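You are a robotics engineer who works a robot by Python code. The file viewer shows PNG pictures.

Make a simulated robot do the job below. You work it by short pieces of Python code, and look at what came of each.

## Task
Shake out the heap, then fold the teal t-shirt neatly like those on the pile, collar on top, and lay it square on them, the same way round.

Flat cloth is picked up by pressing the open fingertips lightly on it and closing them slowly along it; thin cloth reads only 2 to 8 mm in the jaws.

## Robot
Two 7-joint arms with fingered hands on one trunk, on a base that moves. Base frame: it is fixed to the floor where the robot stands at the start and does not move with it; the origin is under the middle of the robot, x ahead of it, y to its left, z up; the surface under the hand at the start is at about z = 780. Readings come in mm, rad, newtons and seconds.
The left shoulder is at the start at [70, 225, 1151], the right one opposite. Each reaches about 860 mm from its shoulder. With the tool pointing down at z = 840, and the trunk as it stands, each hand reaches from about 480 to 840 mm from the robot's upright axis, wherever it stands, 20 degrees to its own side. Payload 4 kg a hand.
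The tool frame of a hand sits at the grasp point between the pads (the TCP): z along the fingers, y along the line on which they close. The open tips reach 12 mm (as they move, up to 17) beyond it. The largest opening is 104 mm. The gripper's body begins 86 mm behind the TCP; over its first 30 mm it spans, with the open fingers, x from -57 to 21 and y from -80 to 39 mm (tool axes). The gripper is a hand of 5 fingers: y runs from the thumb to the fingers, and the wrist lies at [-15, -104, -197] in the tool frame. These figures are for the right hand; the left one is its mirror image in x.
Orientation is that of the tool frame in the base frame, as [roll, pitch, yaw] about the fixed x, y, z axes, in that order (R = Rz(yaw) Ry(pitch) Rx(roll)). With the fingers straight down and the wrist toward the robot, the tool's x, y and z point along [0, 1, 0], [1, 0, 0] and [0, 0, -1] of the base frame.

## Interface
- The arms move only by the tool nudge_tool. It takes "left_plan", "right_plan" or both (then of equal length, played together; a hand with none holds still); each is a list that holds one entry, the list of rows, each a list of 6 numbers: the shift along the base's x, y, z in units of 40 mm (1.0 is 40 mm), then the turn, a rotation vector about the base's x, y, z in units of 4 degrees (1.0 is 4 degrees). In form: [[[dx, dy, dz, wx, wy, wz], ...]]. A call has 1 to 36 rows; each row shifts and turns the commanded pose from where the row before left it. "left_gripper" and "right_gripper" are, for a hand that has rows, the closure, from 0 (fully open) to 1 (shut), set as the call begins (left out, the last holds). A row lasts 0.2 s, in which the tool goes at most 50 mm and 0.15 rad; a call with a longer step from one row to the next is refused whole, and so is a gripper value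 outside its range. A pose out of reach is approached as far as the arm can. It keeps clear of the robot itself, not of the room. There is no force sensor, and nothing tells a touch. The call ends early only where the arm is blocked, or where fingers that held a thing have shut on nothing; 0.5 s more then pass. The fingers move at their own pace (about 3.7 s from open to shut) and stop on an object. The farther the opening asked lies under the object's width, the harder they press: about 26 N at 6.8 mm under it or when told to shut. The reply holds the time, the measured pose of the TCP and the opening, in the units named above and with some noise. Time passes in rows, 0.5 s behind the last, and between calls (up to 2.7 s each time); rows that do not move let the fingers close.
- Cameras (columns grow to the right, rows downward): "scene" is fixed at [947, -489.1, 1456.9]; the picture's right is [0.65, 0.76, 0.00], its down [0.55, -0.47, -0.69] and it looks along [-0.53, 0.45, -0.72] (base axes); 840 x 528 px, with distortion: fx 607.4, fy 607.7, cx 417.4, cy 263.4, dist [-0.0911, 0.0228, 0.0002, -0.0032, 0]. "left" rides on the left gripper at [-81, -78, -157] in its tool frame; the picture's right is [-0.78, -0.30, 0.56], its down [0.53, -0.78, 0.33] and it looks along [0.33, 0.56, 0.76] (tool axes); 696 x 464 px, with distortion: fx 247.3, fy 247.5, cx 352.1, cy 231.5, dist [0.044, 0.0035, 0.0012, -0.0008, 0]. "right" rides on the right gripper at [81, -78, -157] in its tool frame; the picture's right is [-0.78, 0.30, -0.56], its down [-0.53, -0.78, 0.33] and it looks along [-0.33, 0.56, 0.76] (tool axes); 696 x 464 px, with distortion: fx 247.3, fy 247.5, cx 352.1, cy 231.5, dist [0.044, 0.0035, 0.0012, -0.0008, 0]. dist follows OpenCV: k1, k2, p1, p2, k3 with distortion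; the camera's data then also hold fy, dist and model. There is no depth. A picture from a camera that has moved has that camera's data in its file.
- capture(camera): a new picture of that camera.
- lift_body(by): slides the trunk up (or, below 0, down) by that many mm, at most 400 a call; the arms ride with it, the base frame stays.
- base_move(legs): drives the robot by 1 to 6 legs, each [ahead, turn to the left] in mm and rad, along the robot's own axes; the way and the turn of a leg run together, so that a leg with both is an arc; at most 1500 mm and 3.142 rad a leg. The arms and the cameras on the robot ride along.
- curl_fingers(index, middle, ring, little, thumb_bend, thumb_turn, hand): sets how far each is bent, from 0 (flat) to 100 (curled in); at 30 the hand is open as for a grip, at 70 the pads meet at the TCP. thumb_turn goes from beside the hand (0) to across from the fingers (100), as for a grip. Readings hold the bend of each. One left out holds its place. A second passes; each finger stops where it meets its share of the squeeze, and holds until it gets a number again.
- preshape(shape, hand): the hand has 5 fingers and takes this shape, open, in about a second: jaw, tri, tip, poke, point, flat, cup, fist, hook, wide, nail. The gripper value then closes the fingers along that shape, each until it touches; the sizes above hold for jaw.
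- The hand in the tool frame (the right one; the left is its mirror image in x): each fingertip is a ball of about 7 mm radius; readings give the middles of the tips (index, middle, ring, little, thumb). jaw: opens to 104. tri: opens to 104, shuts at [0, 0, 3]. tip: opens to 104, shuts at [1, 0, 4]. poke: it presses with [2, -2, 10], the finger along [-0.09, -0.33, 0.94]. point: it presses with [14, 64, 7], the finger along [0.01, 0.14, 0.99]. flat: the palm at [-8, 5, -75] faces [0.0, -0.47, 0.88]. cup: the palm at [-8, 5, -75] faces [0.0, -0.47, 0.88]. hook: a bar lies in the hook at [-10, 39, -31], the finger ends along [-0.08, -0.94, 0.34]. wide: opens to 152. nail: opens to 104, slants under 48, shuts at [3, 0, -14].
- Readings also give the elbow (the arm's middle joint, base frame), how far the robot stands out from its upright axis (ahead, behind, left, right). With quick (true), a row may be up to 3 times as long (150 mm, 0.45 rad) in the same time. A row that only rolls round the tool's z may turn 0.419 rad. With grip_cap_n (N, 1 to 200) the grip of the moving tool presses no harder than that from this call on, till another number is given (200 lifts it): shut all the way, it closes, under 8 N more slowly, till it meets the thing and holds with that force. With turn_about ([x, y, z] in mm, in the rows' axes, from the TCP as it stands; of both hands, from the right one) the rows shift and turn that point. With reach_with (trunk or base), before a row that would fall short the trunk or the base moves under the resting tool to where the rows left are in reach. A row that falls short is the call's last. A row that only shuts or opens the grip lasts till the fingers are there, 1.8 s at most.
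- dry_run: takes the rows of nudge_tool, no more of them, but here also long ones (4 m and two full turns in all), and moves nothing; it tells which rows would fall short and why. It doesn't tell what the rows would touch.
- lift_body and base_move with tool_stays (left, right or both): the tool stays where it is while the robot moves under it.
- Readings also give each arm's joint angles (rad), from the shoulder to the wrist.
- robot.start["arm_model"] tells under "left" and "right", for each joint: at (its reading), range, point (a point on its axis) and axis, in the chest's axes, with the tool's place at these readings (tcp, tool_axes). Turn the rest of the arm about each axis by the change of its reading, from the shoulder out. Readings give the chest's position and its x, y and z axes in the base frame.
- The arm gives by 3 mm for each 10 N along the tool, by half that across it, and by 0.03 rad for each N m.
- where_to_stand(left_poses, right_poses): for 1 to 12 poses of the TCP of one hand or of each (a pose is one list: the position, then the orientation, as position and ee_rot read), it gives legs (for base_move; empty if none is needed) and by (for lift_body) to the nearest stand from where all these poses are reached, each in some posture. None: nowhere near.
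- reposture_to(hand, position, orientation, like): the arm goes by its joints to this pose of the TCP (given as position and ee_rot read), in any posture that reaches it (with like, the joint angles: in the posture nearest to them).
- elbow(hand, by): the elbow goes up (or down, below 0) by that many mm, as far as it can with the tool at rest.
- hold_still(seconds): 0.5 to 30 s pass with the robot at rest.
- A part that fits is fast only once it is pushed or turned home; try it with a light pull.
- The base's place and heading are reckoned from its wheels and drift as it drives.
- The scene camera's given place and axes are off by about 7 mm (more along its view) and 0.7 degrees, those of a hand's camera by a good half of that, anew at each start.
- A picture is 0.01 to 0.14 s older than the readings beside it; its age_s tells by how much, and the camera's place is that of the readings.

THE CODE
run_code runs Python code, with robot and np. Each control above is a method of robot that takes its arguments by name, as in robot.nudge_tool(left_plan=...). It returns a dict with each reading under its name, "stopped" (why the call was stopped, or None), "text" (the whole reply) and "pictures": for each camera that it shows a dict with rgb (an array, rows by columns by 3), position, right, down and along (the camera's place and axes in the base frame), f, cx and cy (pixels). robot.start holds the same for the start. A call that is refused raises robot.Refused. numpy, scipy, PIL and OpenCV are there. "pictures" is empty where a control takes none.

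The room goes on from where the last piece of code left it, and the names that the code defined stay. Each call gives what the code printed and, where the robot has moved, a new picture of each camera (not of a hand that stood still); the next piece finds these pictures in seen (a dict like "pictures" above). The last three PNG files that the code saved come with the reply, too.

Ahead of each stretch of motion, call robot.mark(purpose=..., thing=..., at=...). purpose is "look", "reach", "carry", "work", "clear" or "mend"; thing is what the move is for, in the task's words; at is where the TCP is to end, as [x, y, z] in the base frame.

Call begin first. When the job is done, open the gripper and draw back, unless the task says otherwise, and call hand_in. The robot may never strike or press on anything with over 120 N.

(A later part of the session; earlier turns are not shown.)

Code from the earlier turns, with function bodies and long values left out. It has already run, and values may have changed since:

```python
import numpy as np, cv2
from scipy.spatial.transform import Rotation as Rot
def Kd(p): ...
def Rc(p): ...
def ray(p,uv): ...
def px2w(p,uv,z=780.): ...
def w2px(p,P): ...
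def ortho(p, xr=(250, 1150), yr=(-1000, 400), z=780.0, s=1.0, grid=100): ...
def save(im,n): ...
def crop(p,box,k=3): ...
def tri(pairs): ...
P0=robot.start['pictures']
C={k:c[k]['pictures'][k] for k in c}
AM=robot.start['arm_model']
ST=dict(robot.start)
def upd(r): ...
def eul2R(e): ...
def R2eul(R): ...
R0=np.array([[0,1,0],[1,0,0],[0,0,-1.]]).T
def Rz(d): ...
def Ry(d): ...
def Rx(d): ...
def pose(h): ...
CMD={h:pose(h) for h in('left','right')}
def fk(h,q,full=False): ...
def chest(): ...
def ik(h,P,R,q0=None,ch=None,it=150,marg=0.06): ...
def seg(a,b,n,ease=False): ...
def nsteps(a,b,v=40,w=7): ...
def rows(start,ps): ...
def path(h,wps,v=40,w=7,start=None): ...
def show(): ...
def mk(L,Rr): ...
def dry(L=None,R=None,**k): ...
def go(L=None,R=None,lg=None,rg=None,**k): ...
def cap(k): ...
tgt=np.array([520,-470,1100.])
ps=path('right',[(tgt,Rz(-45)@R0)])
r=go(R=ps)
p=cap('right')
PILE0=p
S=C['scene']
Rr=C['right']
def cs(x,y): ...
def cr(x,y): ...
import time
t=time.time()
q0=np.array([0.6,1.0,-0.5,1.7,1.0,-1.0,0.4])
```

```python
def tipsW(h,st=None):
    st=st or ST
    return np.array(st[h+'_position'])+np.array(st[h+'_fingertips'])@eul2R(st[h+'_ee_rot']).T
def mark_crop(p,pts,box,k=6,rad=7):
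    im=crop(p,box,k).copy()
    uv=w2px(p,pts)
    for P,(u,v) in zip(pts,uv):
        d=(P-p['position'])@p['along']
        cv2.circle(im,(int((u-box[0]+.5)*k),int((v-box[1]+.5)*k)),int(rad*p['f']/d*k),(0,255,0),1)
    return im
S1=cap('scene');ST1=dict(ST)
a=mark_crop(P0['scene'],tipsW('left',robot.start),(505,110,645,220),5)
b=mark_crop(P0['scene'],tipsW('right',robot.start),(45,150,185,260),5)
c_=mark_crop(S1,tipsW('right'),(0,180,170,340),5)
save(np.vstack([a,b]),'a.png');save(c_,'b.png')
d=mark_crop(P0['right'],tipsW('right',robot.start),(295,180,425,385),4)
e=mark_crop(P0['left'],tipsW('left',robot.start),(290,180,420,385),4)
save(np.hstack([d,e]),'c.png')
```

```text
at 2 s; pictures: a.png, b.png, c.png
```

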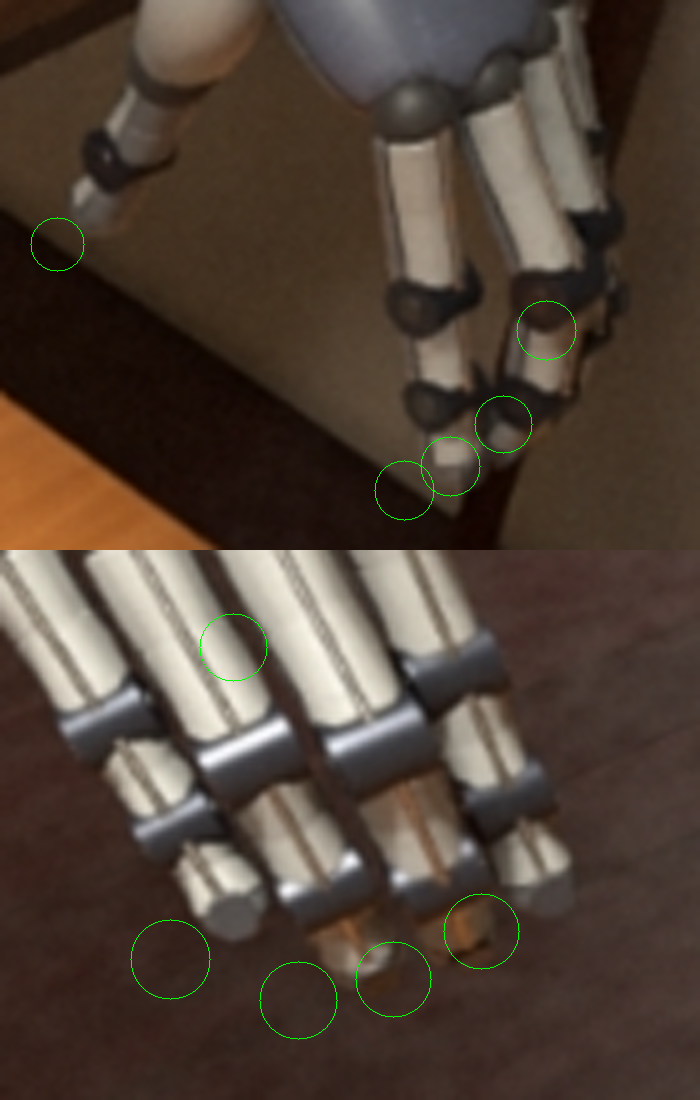

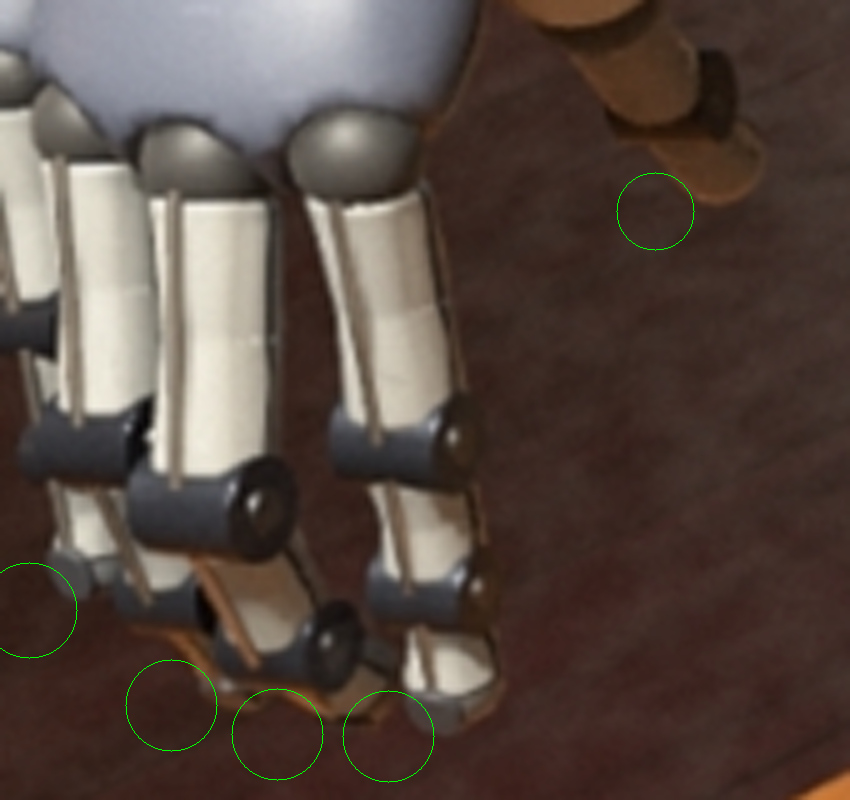

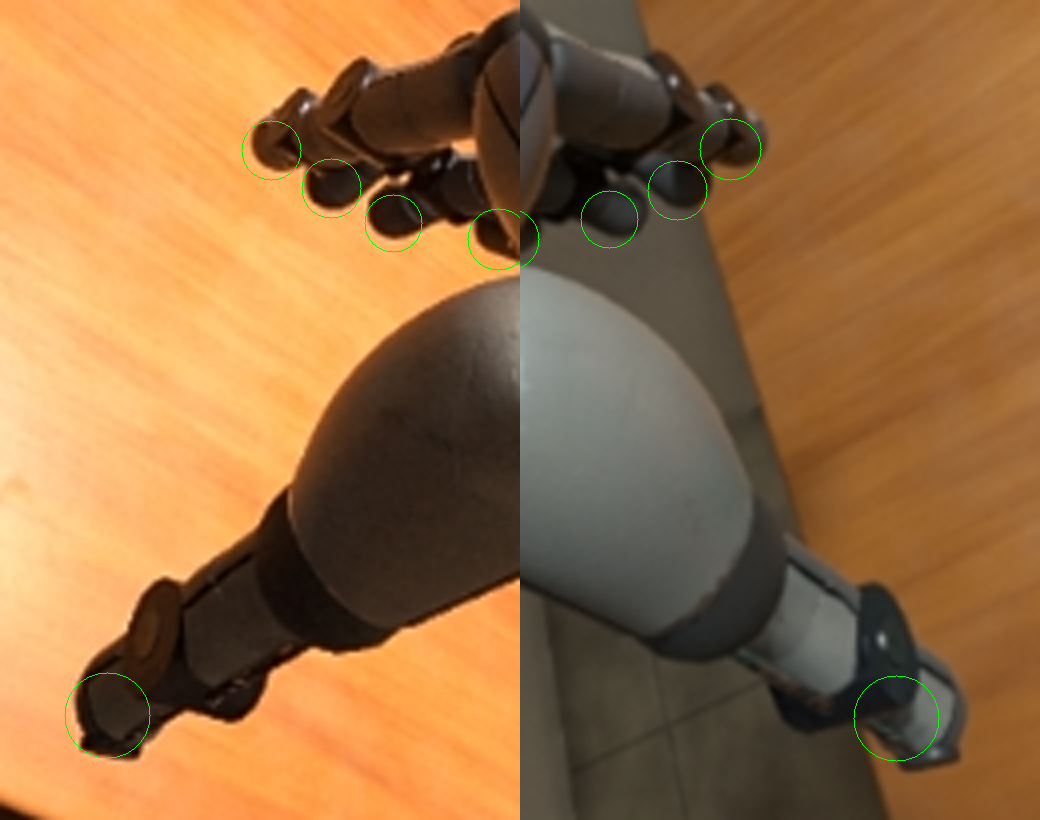

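```python
from scipy.optimize import least_squares
from scipy.ndimage import map_coordinates,gaussian_filter
def corr(p,x):
    q=dict(p);R=Rc(p)
    U,_,Vt=np.linalg.svd(R);R=U@Vt
    q['position']=np.array(p['position'])+x[:3]@R
    R2=Rot.from_rotvec(np.radians(x[3:6])).as_matrix()@R
    q['right'],q['down'],q['along']=R2
    return q
def un(box,k,x,y): return np.array([box[0]+(x+.5)/k-.5,box[1]+(y+.5)/k-.5])
TL=tipsW('left',robot.start);TR=tipsW('right',robot.start);TR1=tipsW('right',ST1)
pts=[]
for i,xy in[(4,(97,207)),(0,(448,478)),(1,(497,440))]: pts.append(('scene',P0['scene'],TL[i],un((505,110),5,*xy),1.3))
for i,xy in[(3,(225,355)),(2,(352,400)),(1,(457,378)),(0,(538,332))]: pts.append(('scene',P0['scene'],TR[i],un((45,150),5,*xy),1.8))
for i,xy in[(4,(720,165)),(0,(452,688)),(3,(85,562))]: pts.append(('scene',S1,TR1[i],un((0,180),5,*xy),1.8))
for i,xy in[(0,(277,145)),(1,(334,183)),(2,(395,212)),(4,(112,708))]: pts.append(('right',P0['right'],TR[i],un((295,180),4,*xy),1.2))
for i,xy in[(0,(218,140)),(1,(164,182)),(2,(94,210)),(4,(402,722))]: pts.append(('left',P0['left'],TL[i],un((290,180),4,*xy),1.2))
def edgepts(p,a,b,n=14,w=7):
    a=np.array(a,float);b=np.array(b,float)
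    im=p['rgb'].astype(float);f=gaussian_filter(im[...,0]-im[...,2],0.7)
    A,B=px2w(p,[a,b]);uv=w2px(p,A+(B-A)*np.linspace(0,1,n)[:,None])
    t=(b-a)/np.linalg.norm(b-a);nn=np.array([-t[1],t[0]]);out=[]
    s=np.arange(-w,w+.01,.25)
    for c in uv:
        v=map_coordinates(f,[(c[1]+s*nn[1]),(c[0]+s*nn[0])],order=1,mode='nearest')
        g=abs(np.gradient(v));g=np.maximum(g-0.6*g.max(),0)
        out.append(c+nn*(g@s/g.sum()))
    return np.array(out)
E=[('scene',P0['scene'],'front',edgepts(P0['scene'],(10,420),(470,174))),
   ('scene',P0['scene'],'left',edgepts(P0['scene'],(490,178),(830,430))),
   ('scene',P0['scene'],'back',edgepts(P0['scene'],(828,522),(837,500),3,3)),
   ('right',P0['right'],'front',edgepts(P0['right'],(10,274),(470,458))),
   ('right',P0['right'],'back',edgepts(P0['right'],(250,10),(420,170))),
   ('right',PILE0,'back',edgepts(PILE0,(10,12),(395,107))),
   ('right',PILE0,'front',edgepts(PILE0,(235,455),(385,347))),
   ('left',P0['left'],'back',edgepts(P0['left'],(325,151),(490,6))),
   ('left',P0['left'],'left',edgepts(P0['left'],(385,390),(404,458),5)),
   ('left',P0['left'],'left',edgepts(P0['left'],(340,245),(355,295),4)),
   ('left',P0['left'],'left',edgepts(P0['left'],(316,166),(322,186),3))]
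M=[[('scene',S,cs(485,504)),('right',Rr,cr(632,500))],[('scene',S,cs(148,553)),('right',Rr,cr(714,852))],[('scene',S,cs(380,297)),('right',Rr,cr(382,537))]]
idx={'scene':0,'right':6,'left':12}
def res(x):
    r=list(x[0:2]/7)+[x[2]/12]+list(x[3:6]/.7)
    for o in(6,12): r+=list(x[o:o+3]/4)+list(x[o+3:o+6]/.4)
    xf,xb,yl,th,zt=x[18:23]
    r.append((zt-780)/3)
    for k,p,P,uv,s in pts: r+=list((w2px(corr(p,x[idx[k]:idx[k]+6]),P)[0]-uv)/s)
    for k,p,e,uv in E:
        W=px2w(corr(p,x[idx[k]:idx[k]+6]),uv,zt)@Rz(th)
        d={'front':W[:,0]-xf,'back':W[:,0]-xb,'left':W[:,1]-yl}[e]
        r+=list(d/2.5)
    for m in M:
        X,er=tri([(corr(p,x[idx[k]:idx[k]+6]),np.array(uv)) for k,p,uv in m])
        for k,p,uv in m: r+=list((w2px(corr(p,x[idx[k]:idx[k]+6]),X)[0]-uv)/1.0)
    return np.array(r)
x0=np.r_[np.zeros(18),345,1065,140,0,780]
sol=least_squares(res,x0,loss='soft_l1');XC=sol.x
print(np.round(XC,2),np.round(np.sqrt(np.mean(sol.fun**2)),2))
print(np.round(sol.fun,1))
def cc(k,p): return corr(p,XC[idx[k]:idx[k]+6])
def cam(k): return cc(k,cap(k))
for m in M: print(tri([(cc(k,p),np.array(uv)) for k,p,uv in m]))
```

```text
[-4.37000e+00 -2.66000e+00 -1.23000e+00  9.50000e-01  4.70000e-01
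  5.90000e-01  1.90000e-01  6.00000e-02 -2.59000e+00  1.80000e-01
  2.50000e-01 -2.20000e-01 -3.00000e+00  1.72000e+00  4.71000e+00
  3.00000e-02 -1.50000e-01  6.00000e-02  3.48230e+02  1.06412e+03
  1.47980e+02 -9.20000e-01  7.79770e+02] 0.5
[-0.6 -0.4 -0.1  1.4  0.7  0.8  0.   0.  -0.6  0.4  0.6 -0.5 -0.8  0.4
  1.2  0.1 -0.4  0.2 -0.1  1.3  0.3  0.5 -2.7  0.1 -0.5  0.4  0.4  0.2
  0.1 -1.   0.2 -0.2  0.1 -0.9 -0.3 -0.4 -0.3  1.  -0.5 -0.6  0.4 -0.1
  0.4 -0.1  1.4  0.5 -1.1  0.5 -0.1  0.4 -0.   0.4  0.2 -1.1  0.  -0.2
 -0.2 -0.2 -0.2  0.   0.1 -0.  -0.1 -0.1 -0.1 -0.1  0.1  0.1  0.  -0.2
 -0.1 -0.  -0.2  0.   0.1  0.1  0.2  0.  -0.   0.1  0.2  0.2  0.2  0.6
  0.4 -0.3 -0.1 -0.2 -0.1 -0.  -0.1 -0.1 -0.1 -0.1 -0.1  0.   0.   0.1
  0.  -0.   0.2  0.3  0.4  0.   0.1 -0.1 -0.1 -0.   0.1 -0.2 -0.  -0.2
  0.1 -0.1 -0.3 -0.1 -0.1 -0.1 -0.2  0.1  0.  -0.2 -0.3  0.  -0.   0.1
 -0.2  0.2 -0.1 -0.  -0.   0.  -0.  -0.  -0.1 -0.1  0.   0.   2.2  0.
  0.1  3.1  0.1  0.2  0.1  0.1  0.   0.  -0.1  0.1 -0.1 -0.1 -0.1 -0.2
 -0.2 -0.1 -0.1 -0.  -0.  -0.  -0.  -0.1  0.  -0.  -0.1 -0.1 -0.   0.1
 -0.   0.  -0.  -0.   0.1 -0.1  0.1  0.1 -0.5  0.5 -1.  -0.7]
(array([ 541.62223303, -142.35394123,  821.85877535]), [array([-0.,  0.]), array([-0., -0.])])
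(array([ 472.59653708, -208.61632017,  787.05977894]), [array([ 0.1, -0.1]), array([0.1, 0.1])])
(array([ 484.86735558, -133.83854037,  851.2458783 ]), [array([-0.5,  0.5]), array([-1. , -0.7])])
at 2 s; pictures: none, as the robot has not moved
```

```python
Sc=cc('scene',S);Rc0=cc('right',Rr)
a=ortho(Sc,xr=(340,680),yr=(-260,40),z=810,s=2,grid=50);b=ortho(Rc0,xr=(340,680),yr=(-260,40),z=810,s=2,grid=50)
save(np.hstack([a,b]),'a.png')
print('front corner',tri([(Sc,cs(130,402)),(Rc0,cr(482,902))]))
print('front seam end',tri([(Sc,cs(150,385)),(Rc0,cr(465,845))]))
print('front seam other end',tri([(Sc,cs(215,470)),(Rc0,cr(642,770))]))
print('orange',tri([(Sc,cs(365,417)),(Rc0,cr(592,585))]))
save(crop(cap('left'),(440,230,696,464),4),'b.png')
pp=cc('right',PILE0)
save(ortho(pp,xr=(600,1000),yr=(-1300,-900),s=2,z=835,grid=50),'c.png')
```

```text
front corner (array([ 430.52526895, -184.2804982 ,  797.30574388]), [array([-0.2,  0.1]), array([-0.3, -0.2])])
front seam end (array([ 438.17921136, -179.36604156,  809.9588422 ]), [array([ 1. , -0.9]), array([1.7, 1.1])])
front seam other end (array([ 476.97395373, -188.04535655,  810.5581683 ]), [array([-0.7,  0.6]), array([-1. , -0.7])])
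orange (array([ 506.78114923, -157.8406124 ,  836.65452984]), [array([-1. ,  0.9]), array([-1.5, -1.2])])
at 2 s; pictures: a.png, b.png, c.png
```

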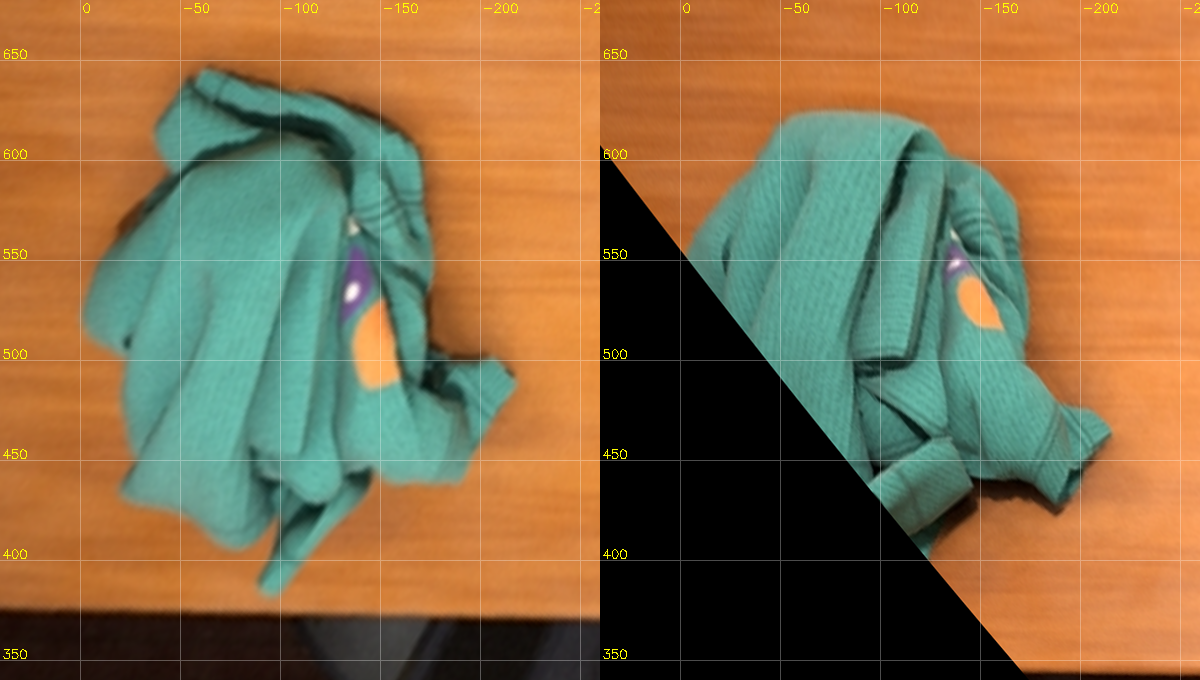

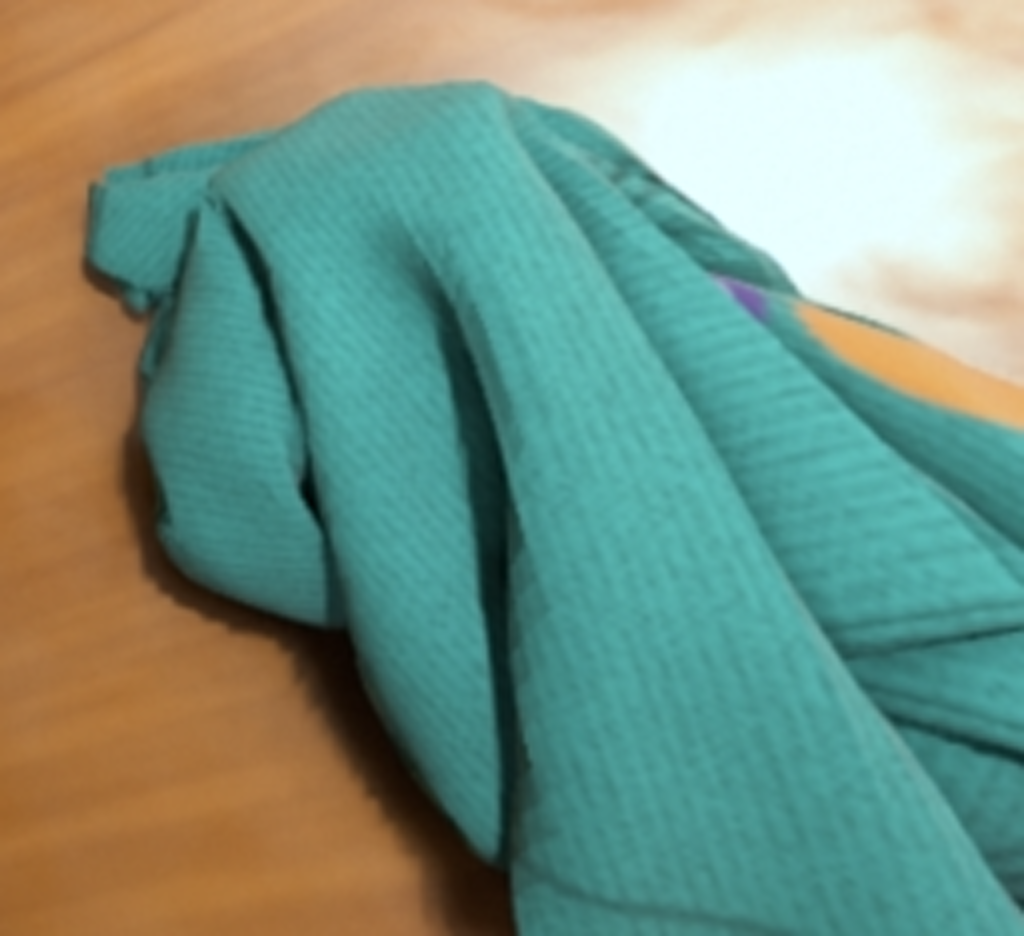

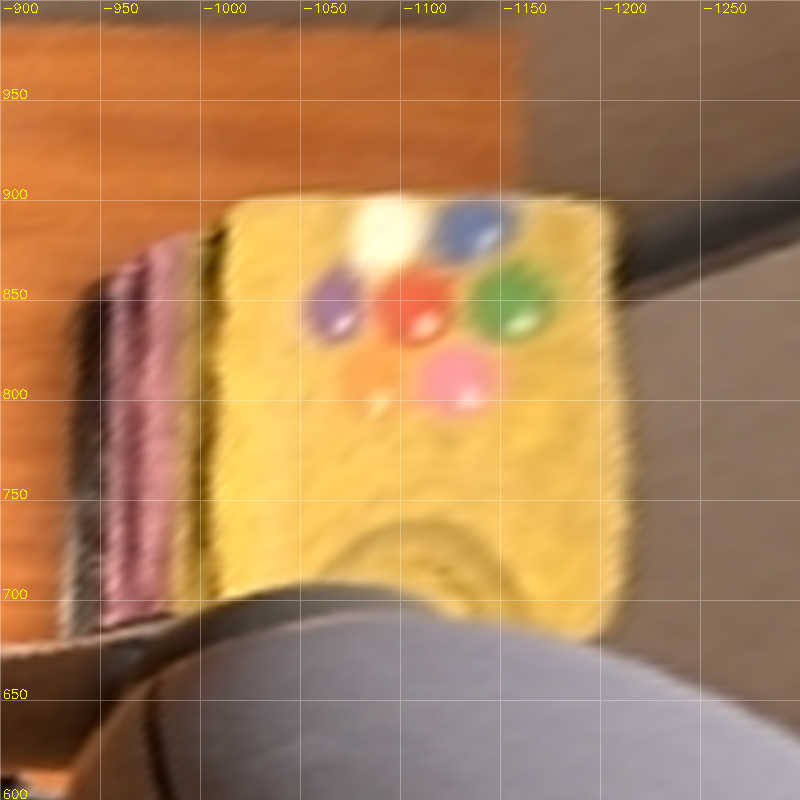

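```python
Rg=Rz(-12)@R0
ps=path('right',[(np.array([458,-215,930.]),Rz(-15)@R0),(np.array([456,-181,865.]),Rg)],v=38)
ps2=ps+path('right',[(np.array([456,-181,795.]),Rg)],start=ps[-1])
r=robot.dry_run(**mk(None,ps2));print(r['text'])
if 'every row is in reach' in r['text']:
    robot.mark(purpose='reach',thing='teal t-shirt (collar in the heap)',at=[456,-181,795])
    r=go(R=ps,rg=0.3);show();print(ST['right_fingertips'],ST['right_bend'])
    p=cam('right');s=cam('scene')
    save(mark_crop(p,np.r_[tipsW('right')-[0,0,68],[[456,-181,797]]],(130,100,470,440),3),'a.png')
    save(mark_crop(s,np.r_[tipsW('right'),tipsW('right')-[0,0,68]],(270,160,550,380),4),'b.png')
```

```text
right hand would fall short: row 12, 13 (row 12: joint 1, 2 at its end (1 is at the shoulder); short by 5.0 mm and 0.0 rad; another posture of the arm reaches the last pose; with reach_with the robot looks for a place from which the rows are in reach)
right fingertips at the last pose, as now bent (base frame): [[514.0, -187.0, 792.0], [511.0, -204.0, 791.0], [508.0, -221.0, 795.0], [503.0, -235.0, 814.0], [398.0, -169.0, 793.0]]
at 2 s; pictures: scene
```

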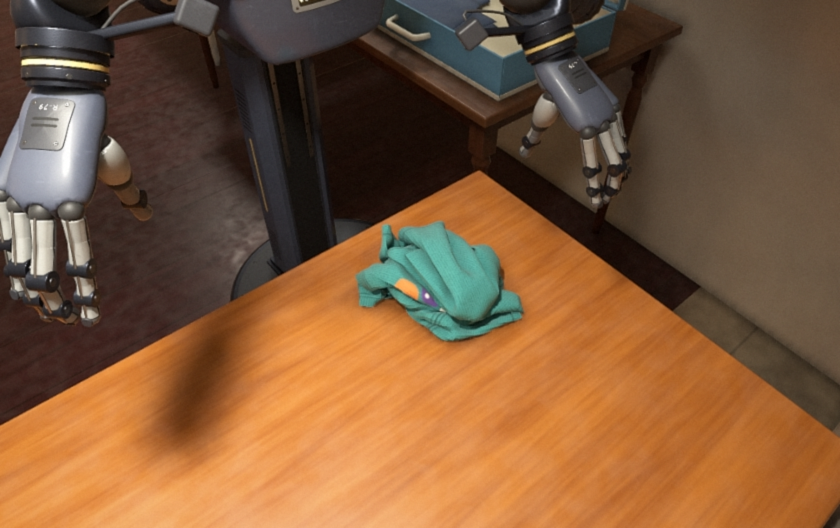

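```python
rng=np.random.default_rng(0)
def sols(h,P,R,n=30,ch=None):
    rg=np.array(AM[h]['range']);out=[]
    for i in range(n):
        q0=rg[:,0]+(rg[:,1]-rg[:,0])*(0.15+0.7*rng.random(7))
        q,e,a=ik(h,P,R,q0,ch=ch)
        if e<2 and a<1 and not any(abs(q-o).max()<0.25 for o in out): out.append(q)
    return out
def pq(h,q,ch=None):
    cp=(ch or chest())[0]
    rg=np.array(AM[h]['range']);m=np.minimum(q-rg[:,0],rg[:,1]-q)
    pts=fk(h,q,True)[2]
    print(np.round(q,2),'marg',round(m.min(),2),'j',m.argmin()+1,'elbow',np.round(pts[3]+cp))
for P,R in[([456,-181,795],Rg),([456,-181,865],Rg)]:
    print(P)
    for q in sorted(sols('right',P,R,40),key=lambda q:q[1]): pq('right',q)
```

```text
[456, -181, 795]
[ 0.07  0.22 -0.32  2.2  -0.11 -1.65  0.55] marg 0.31 j 4 elbow [ 113. -291.  830.]
[ 0.8   0.87 -1.28  2.2   0.36 -1.52  1.47] marg 0.31 j 4 elbow [ 239. -464.  997.]
[ 1.26  0.87 -1.81  2.2  -2.68  1.4  -1.38] marg 0.18 j 5 elbow [ 285. -465. 1078.]
[456, -181, 865]
[ 0.2   0.08 -0.23  2.3  -0.16 -1.89  0.37] marg 0.12 j 6 elbow [ 155. -245.  832.]
[ 0.48  0.63 -0.66  2.3   0.29 -1.84  1.04] marg 0.17 j 6 elbow [ 210. -409.  915.]
[ 0.83  0.85 -1.08  2.3   0.49 -1.7   1.37] marg 0.21 j 4 elbow [ 247. -460. 1001.]
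[ 1.47  0.9  -1.8   2.3  -2.47  1.46 -1.4 ] marg 0.21 j 4 elbow [ 289. -472. 1125.]
[ 1.21  0.92 -1.51  2.3   0.61 -1.56  1.6 ] marg 0.21 j 4 elbow [ 273. -475. 1076.]
at 2 s; pictures: none, as the robot has not moved
```

```python
Pp=np.array([460,-195,900.])
ql,e,a=ik('right',Pp,Rg,[0.9,0.95,-1.1,2.3,0.55,-1.7,1.4]);pq('right',ql)
qa=np.array(ST['right_joint angles'])
for t in np.linspace(0,1,9):
    P,R,pts,_=fk('right',qa+(ql-qa)*t,True);print(np.round(P+chest()[0]),np.round(R[:,2],2),np.round(pts[3]+chest()[0]))
```

```text
[ 1.34  0.97 -1.52  2.32  0.73 -1.55  1.57] marg 0.19 j 4 elbow [ 268. -486. 1106.]
[ 520. -470. 1100.] [-0. -0. -1.] [ 139. -475. 1356.]
[ 470. -523. 1063.] [-0.02  0.04 -1.  ] [  96. -509. 1319.]
[ 434. -537. 1009.] [-0.04  0.1  -0.99] [  71. -534. 1269.]
[ 418. -514.  953.] [-0.08  0.17 -0.98] [  66. -549. 1215.]
[ 421. -464.  908.] [-0.11  0.22 -0.97] [  81. -555. 1163.]
[ 433. -397.  882.] [-0.13  0.22 -0.97] [ 115. -551. 1122.]
[ 447. -324.  874.] [-0.13  0.19 -0.97] [ 162. -538. 1096.]
[ 457. -254.  882.] [-0.09  0.11 -0.99] [ 215. -516. 1091.]
[ 460. -195.  900.] [ 0.  0. -1.] [ 268. -486. 1106.]
at 2 s; pictures: none, as the robot has not moved
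```

```python
def repo(h,P,R,like):
    r=upd(robot.reposture_to(hand=h,position=[float(v) for v in P],orientation=[float(v) for v in R2eul(R)],like=[float(v) for v in like]))
    CMD[h]=(np.array(P,float),R) if np.linalg.norm(pose(h)[0]-P)<10 else pose(h)
    return r
robot.mark(purpose='reach',thing='teal t-shirt (collar in the heap)',at=[456,-181,795])
r=repo('right',Pp,Rg,[1.05,0.95,-1.25,2.3,0.62,-1.65,1.45]);show()
p=cam('right');s=cam('scene');H1=p
save(mark_crop(p,np.array([[456,-181,797]]),(130,130,430,430),3),'a.png')
save(mark_crop(s,np.r_[tipsW('right')],(250,130,550,380),4),'b.png')
save(ortho(p,xr=(340,680),yr=(-260,40),z=810,s=2.5,grid=50),'c.png')
```

```text
left [611.1, 9.0, 1000.3] [3.141, 0.0, 1.571] w 103.7 q [1.312, 0.234, -1.077, 1.564, 0.688, -1.698, 1.038] cmd [ 610.9    9.2 1000.3]
right [460.7, -194.7, 900.3] [3.136, 0.0, 1.363] w 103.7 q [1.035, 0.929, -1.182, 2.323, 0.651, -1.676, 1.424] cmd [ 460. -195.  900.]
chest [0.2, -0.1, 1151.4] base [0.6, -0.9, 0.001] t 5.0
at 5 s; pictures: scene, right, a.png, b.png, c.png
```

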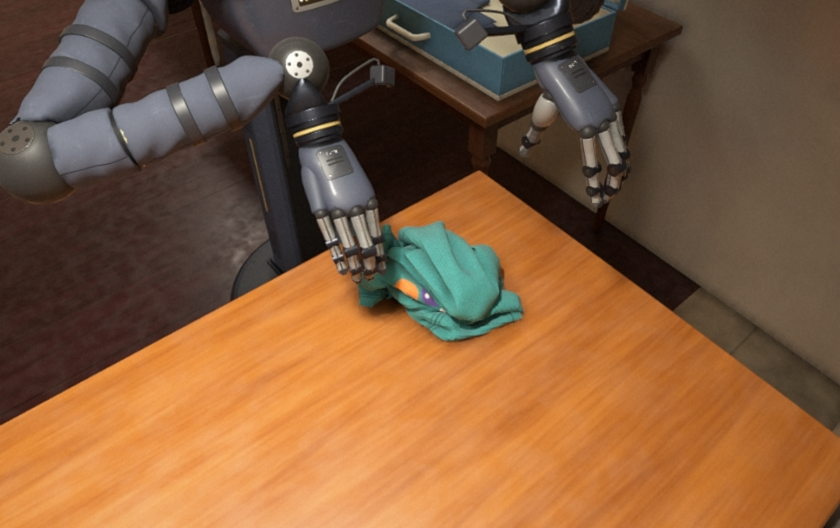

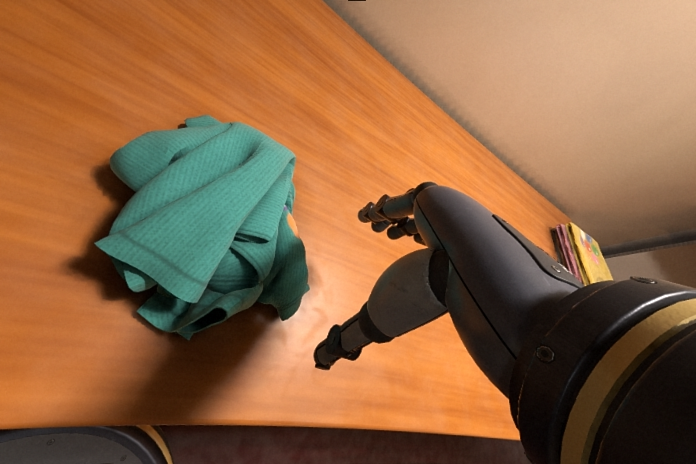

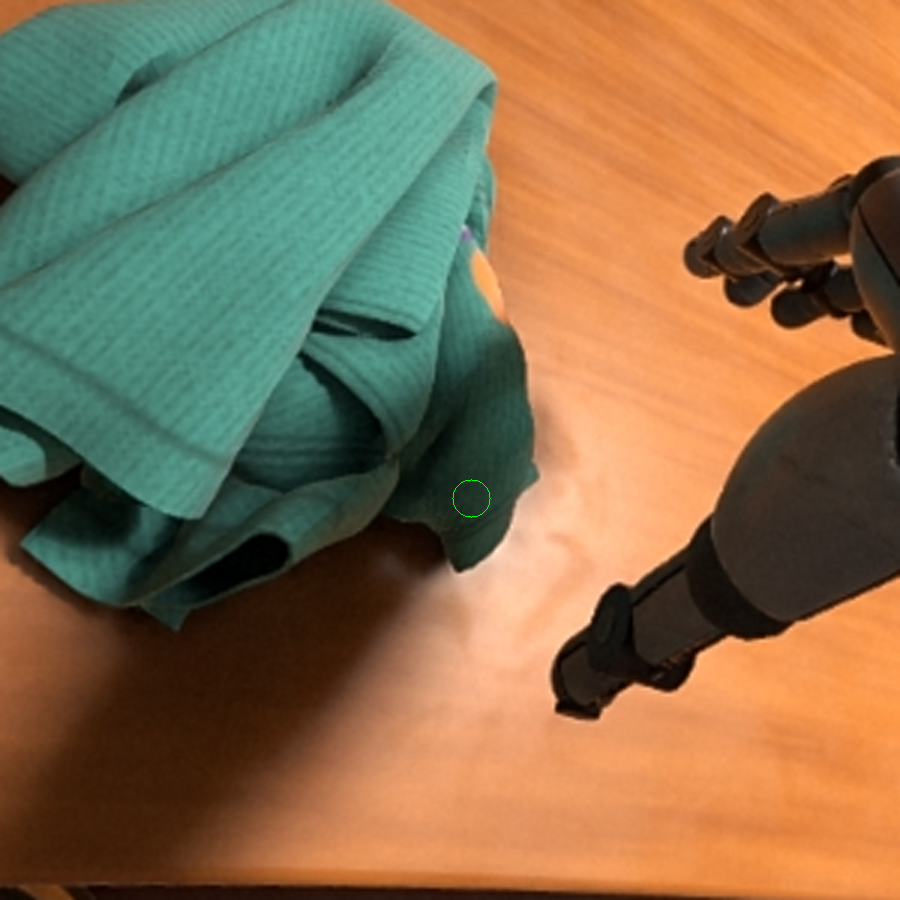

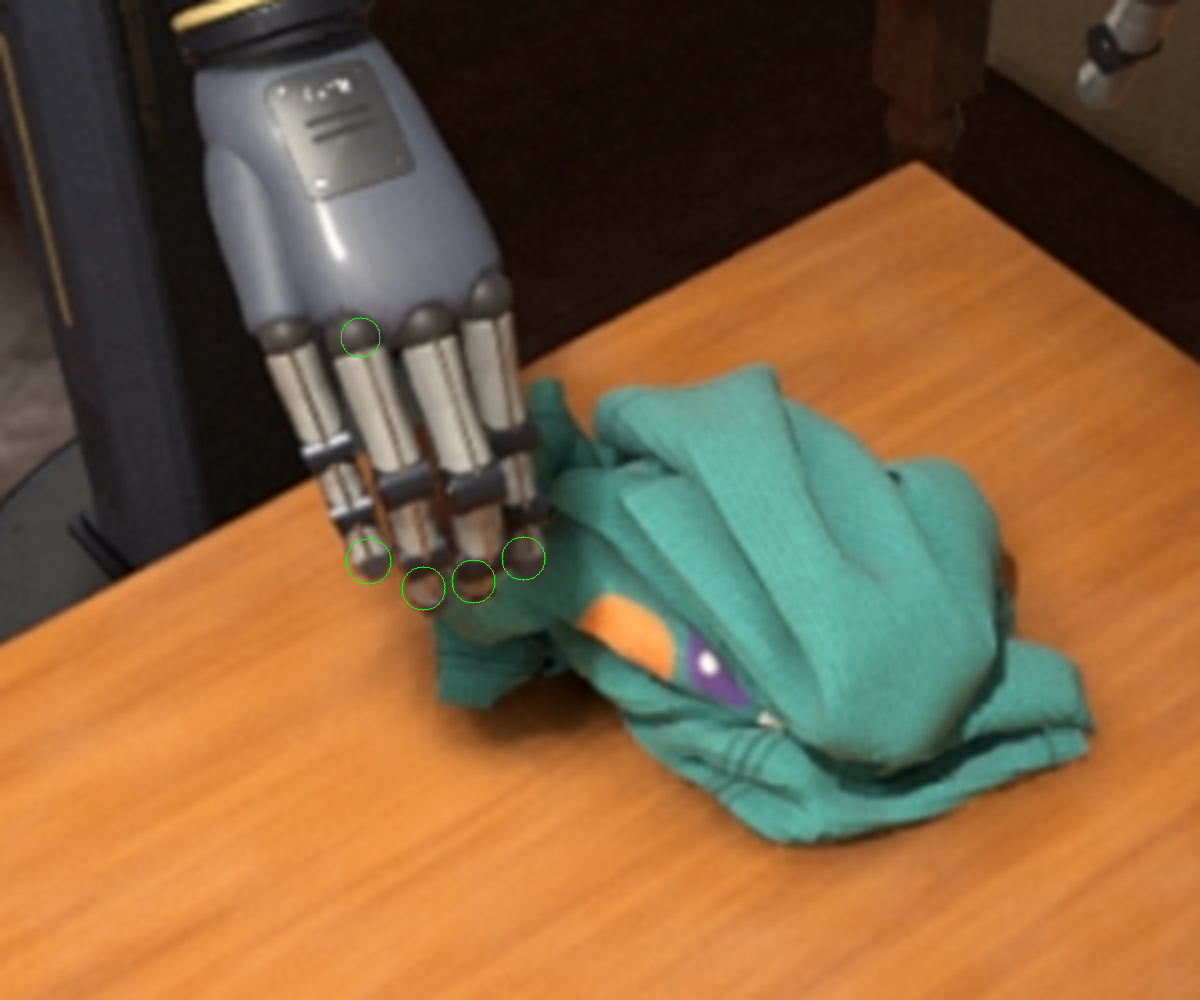

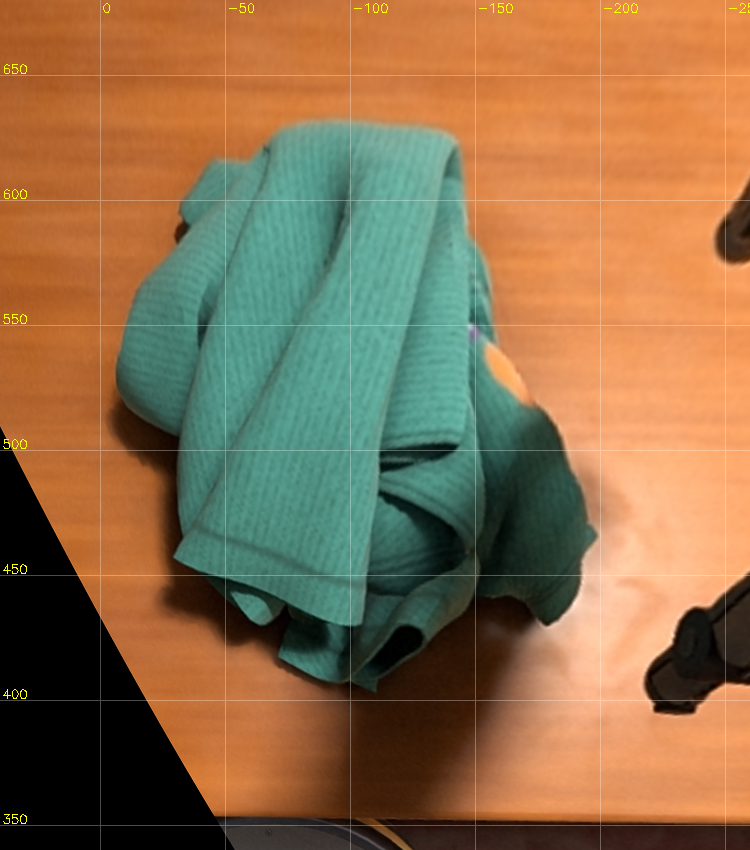

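```python
def avg(k,n=5):
    ps=[cap(k) for i in range(n)]
    p=dict(ps[-1]);p['rgb']=np.mean([q['rgb'] for q in ps],0).round().astype(np.uint8)
    return cc(k,p)
def enh(im,cl=3.0):
    lab=cv2.cvtColor(im,cv2.COLOR_RGB2LAB)
    lab[...,0]=cv2.createCLAHE(cl,(5,5)).apply(lab[...,0])
    return cv2.cvtColor(lab,cv2.COLOR_LAB2RGB)
p=avg('right');H1=p
save(enh(crop(p,(170,190,330,350),7)),'a.png')
save(enh(crop(Rr,(0,110,170,240),7)),'b.png')
```

```text
at 5 s; pictures: a.png, b.png
```

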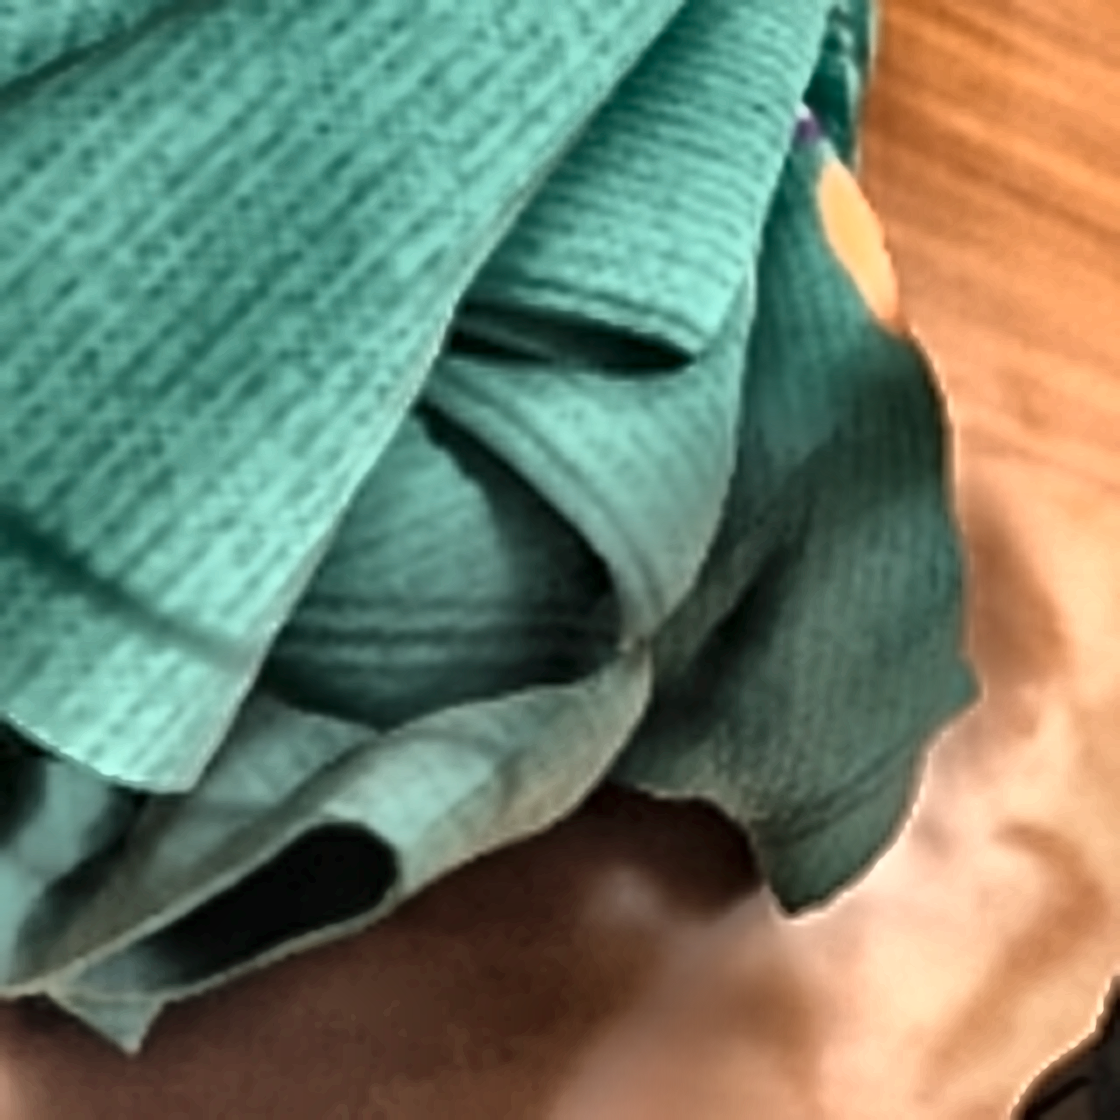

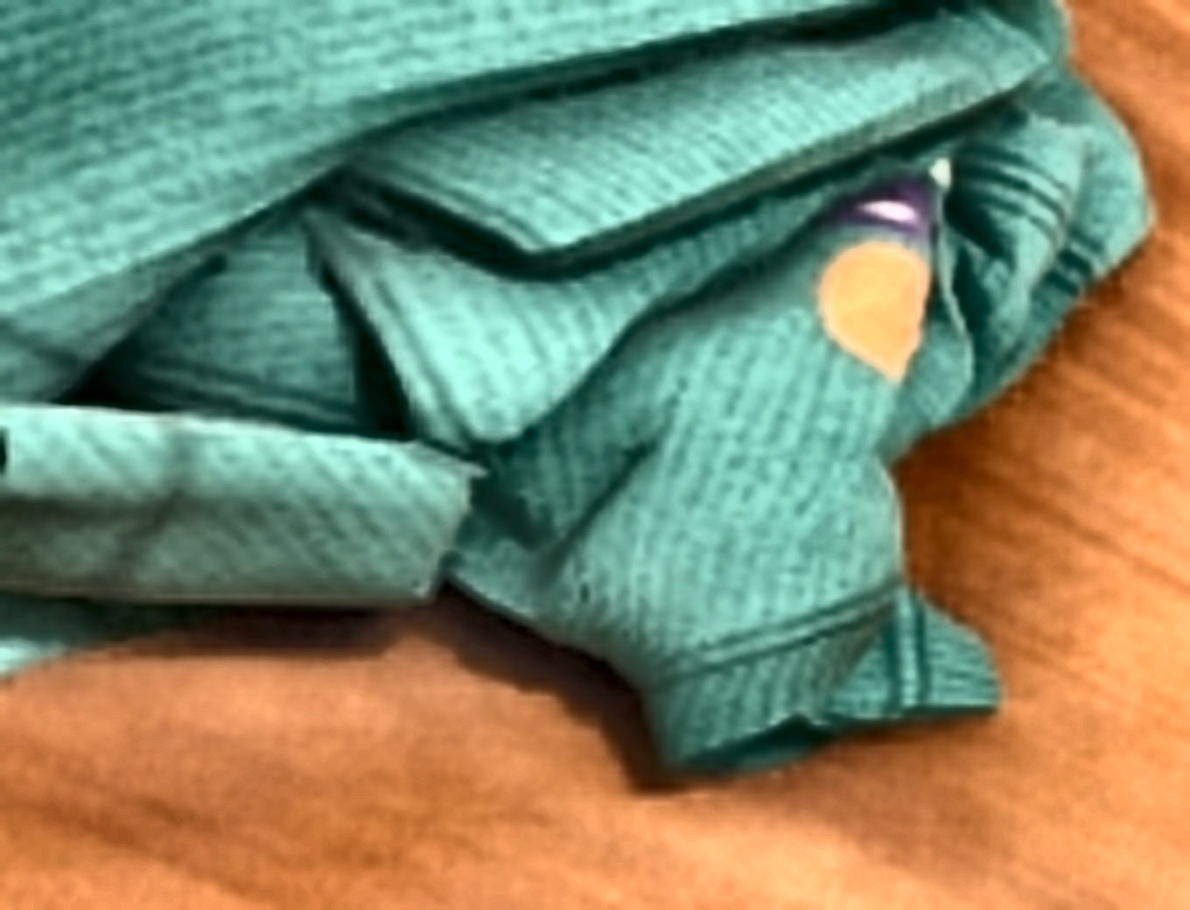

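```python
TIPS=[]
def rec(h): TIPS.append((h,ST[h+'_grip_width'],ST[h+'_fingertips'],ST[h+'_bend']));print(h,ST[h+'_grip_width'],ST[h+'_fingertips'],ST[h+'_bend'])
ps=path('right',[(np.array([452,-182,845.]),Rg)],v=20)
ps+=path('right',[(np.array([451,-181,799.]),Rg)],v=13,start=ps[-1])
r=go(R=ps,rg=0.28);show();rec('right')
p=cam('right');save(crop(p,(200,130,450,380),4),'a.png')
s=cam('scene');save(crop(s,(290,190,490,370),5),'b.png')
```

```text
left [611.2, 9.2, 1000.0] [3.141, 0.0, 1.571] w 103.7 q [1.312, 0.234, -1.077, 1.564, 0.688, -1.698, 1.038] cmd [ 610.9    9.2 1000.3]
right [451.0, -181.5, 798.8] [3.138, -0.002, 1.361] w 74.6 q [0.855, 0.883, -1.34, 2.225, 0.368, -1.525, 1.515] cmd [ 451. -181.  799.]
chest [0.3, -0.1, 1150.8] base [0.6, -0.9, 0.001] t 6.7
right 74.6 [[4.6, 45.3, 3.5], [-10.6, 43.5, 4.3], [-26.2, 44.6, -0.4], [-42.8, 45.6, -14.5], [0.3, -44.8, 3.6]] [41.0, 41.0, 41.0, 41.0, 41.0, 99.0]
at 7 s; pictures: scene, right, a.png, b.png
```

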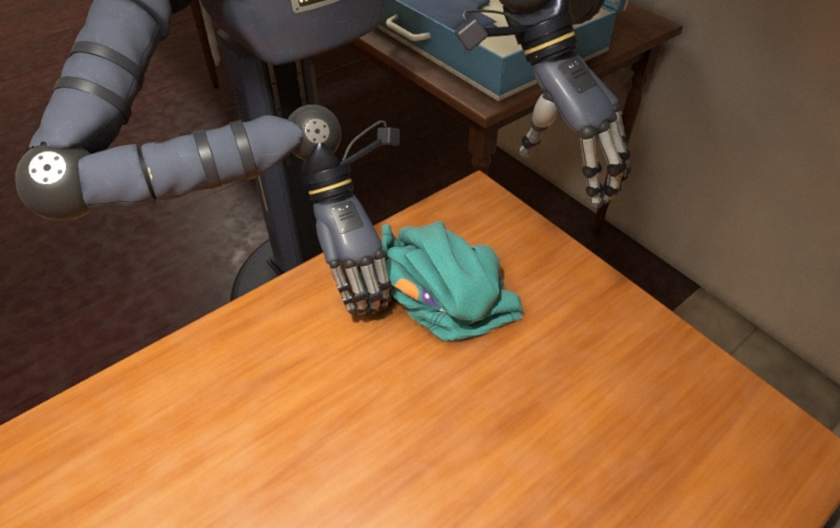

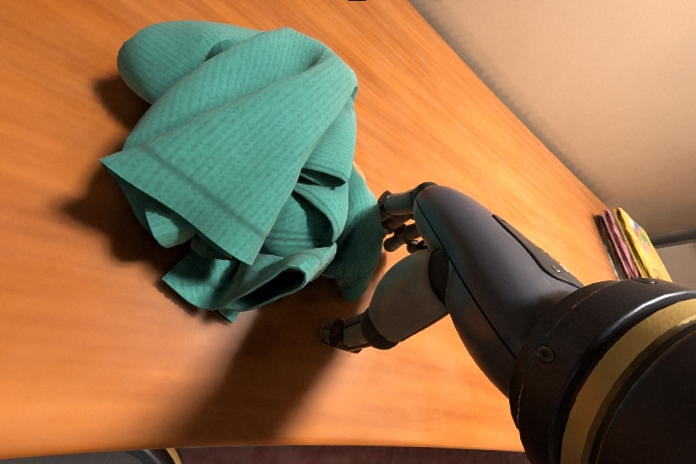

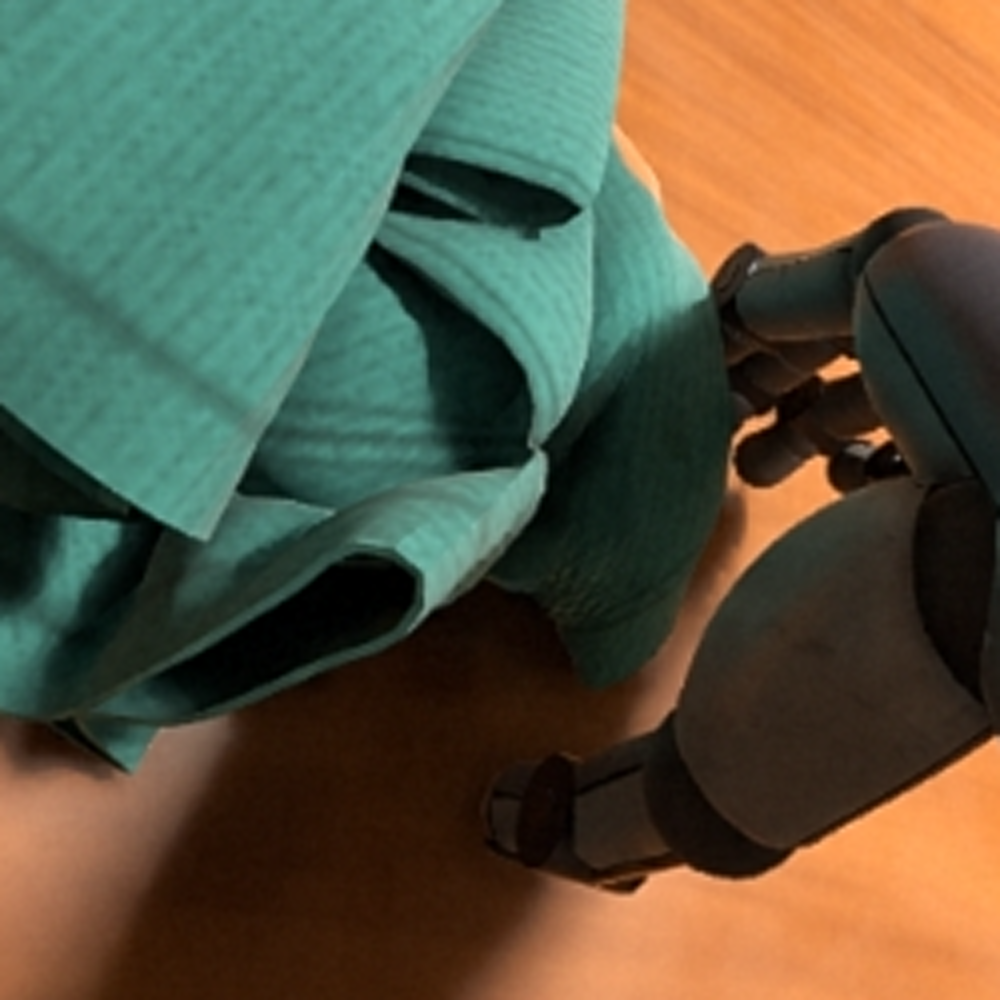

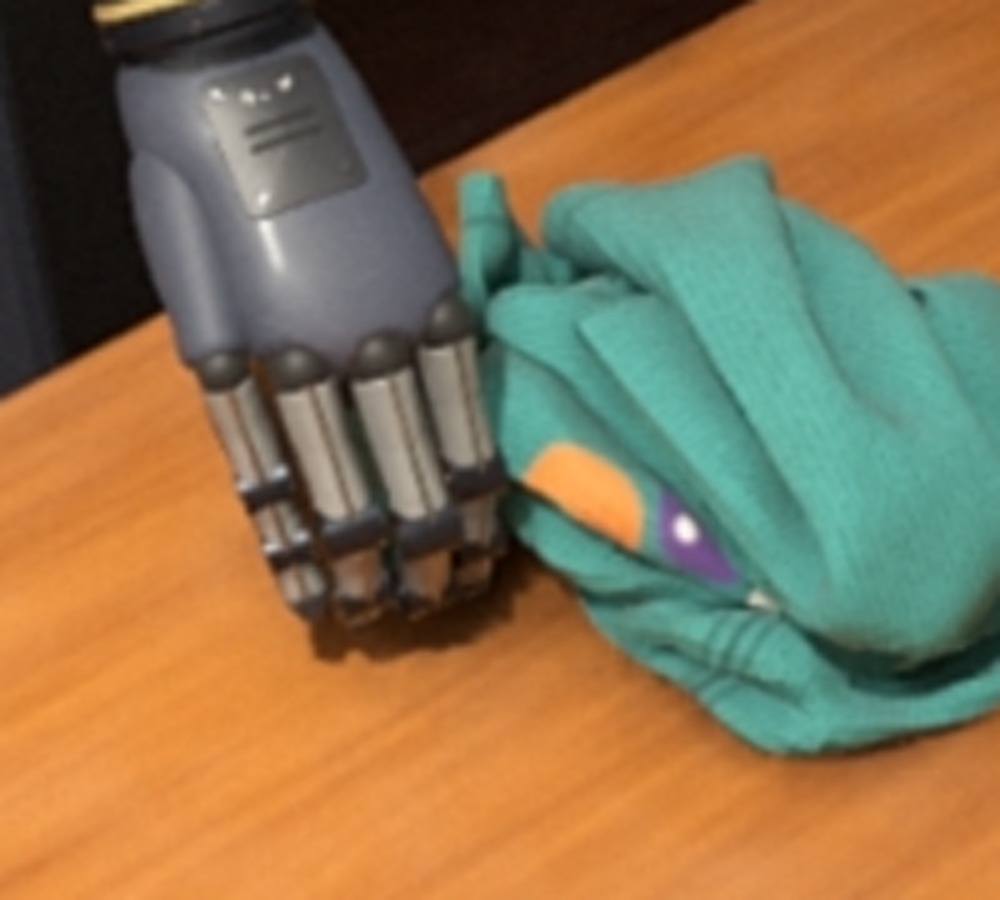

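```python
ps=seg(CMD['right'],(np.array([452,-175,797.]),Rg),4)
ps+=[ps[-1]]*9
r=go(R=ps,rg=1.0);show();rec('right')
p=cam('right');save(crop(p,(250,150,450,350),5),'a.png')
for P,R in[([560,-230,1100],Ry(-25)@R0),([600,-230,1330],Ry(-55)@R0),([600,-230,1330],Ry(-75)@R0),([620,-230,1420],Ry(-75)@R0)]:
    q,e,a=ik('right',P,R);print(e,a,np.round(R[:,2],2));pq('right',q)
```

```text
left [611.0, 9.1, 1000.1] [3.141, 0.0, 1.571] w 103.7 q [1.312, 0.234, -1.077, 1.564, 0.688, -1.698, 1.038] cmd [ 610.9    9.2 1000.3]
right [452.2, -175.6, 797.6] [3.138, -0.002, 1.361] w 0.0 q [0.853, 0.862, -1.34, 2.215, 0.363, -1.536, 1.517] cmd [ 452. -175.  797.]
chest [0.1, 0.0, 1150.8] base [0.6, -0.9, 0.001] t 9.8
right 0.0 [[6.0, 4.1, 4.7], [-10.9, 2.2, 5.2], [-27.3, 0.4, 1.3], [-42.6, 2.1, -12.2], [-0.5, -13.5, 4.1]] [68.0, 70.0, 71.0, 72.0, 70.0, 100.0]
1.1525269753853371e-07 2.1645220900852786e-08 [ 0.42  0.   -0.91]
[ 1.54  1.09 -1.23  2.21  0.78 -1.33  1.13] marg 0.3 j 4 elbow [ 240. -508. 1152.]
1.2591884413027676e-07 2.244987702207313e-08 [ 0.82  0.   -0.57]
[ 1.72  0.95 -1.02  2.03  0.58 -1.25  1.01] marg 0.48 j 4 elbow [ 271. -484. 1191.]
2.1264221246238073e-07 3.6963336053950956e-08 [ 0.97  0.   -0.26]
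[ 1.38  0.97 -0.87  2.16  0.03 -1.08  1.18] marg 0.36 j 4 elbow [ 268. -488. 1125.]
2.3774162685281624e-08 3.753796104496837e-09 [ 0.97  0.   -0.26]
[ 1.6   0.84 -0.85  1.93  0.23 -1.06  0.99] marg 0.59 j 4 elbow [ 300. -461. 1171.]
at 10 s; pictures: scene, right, a.png
```

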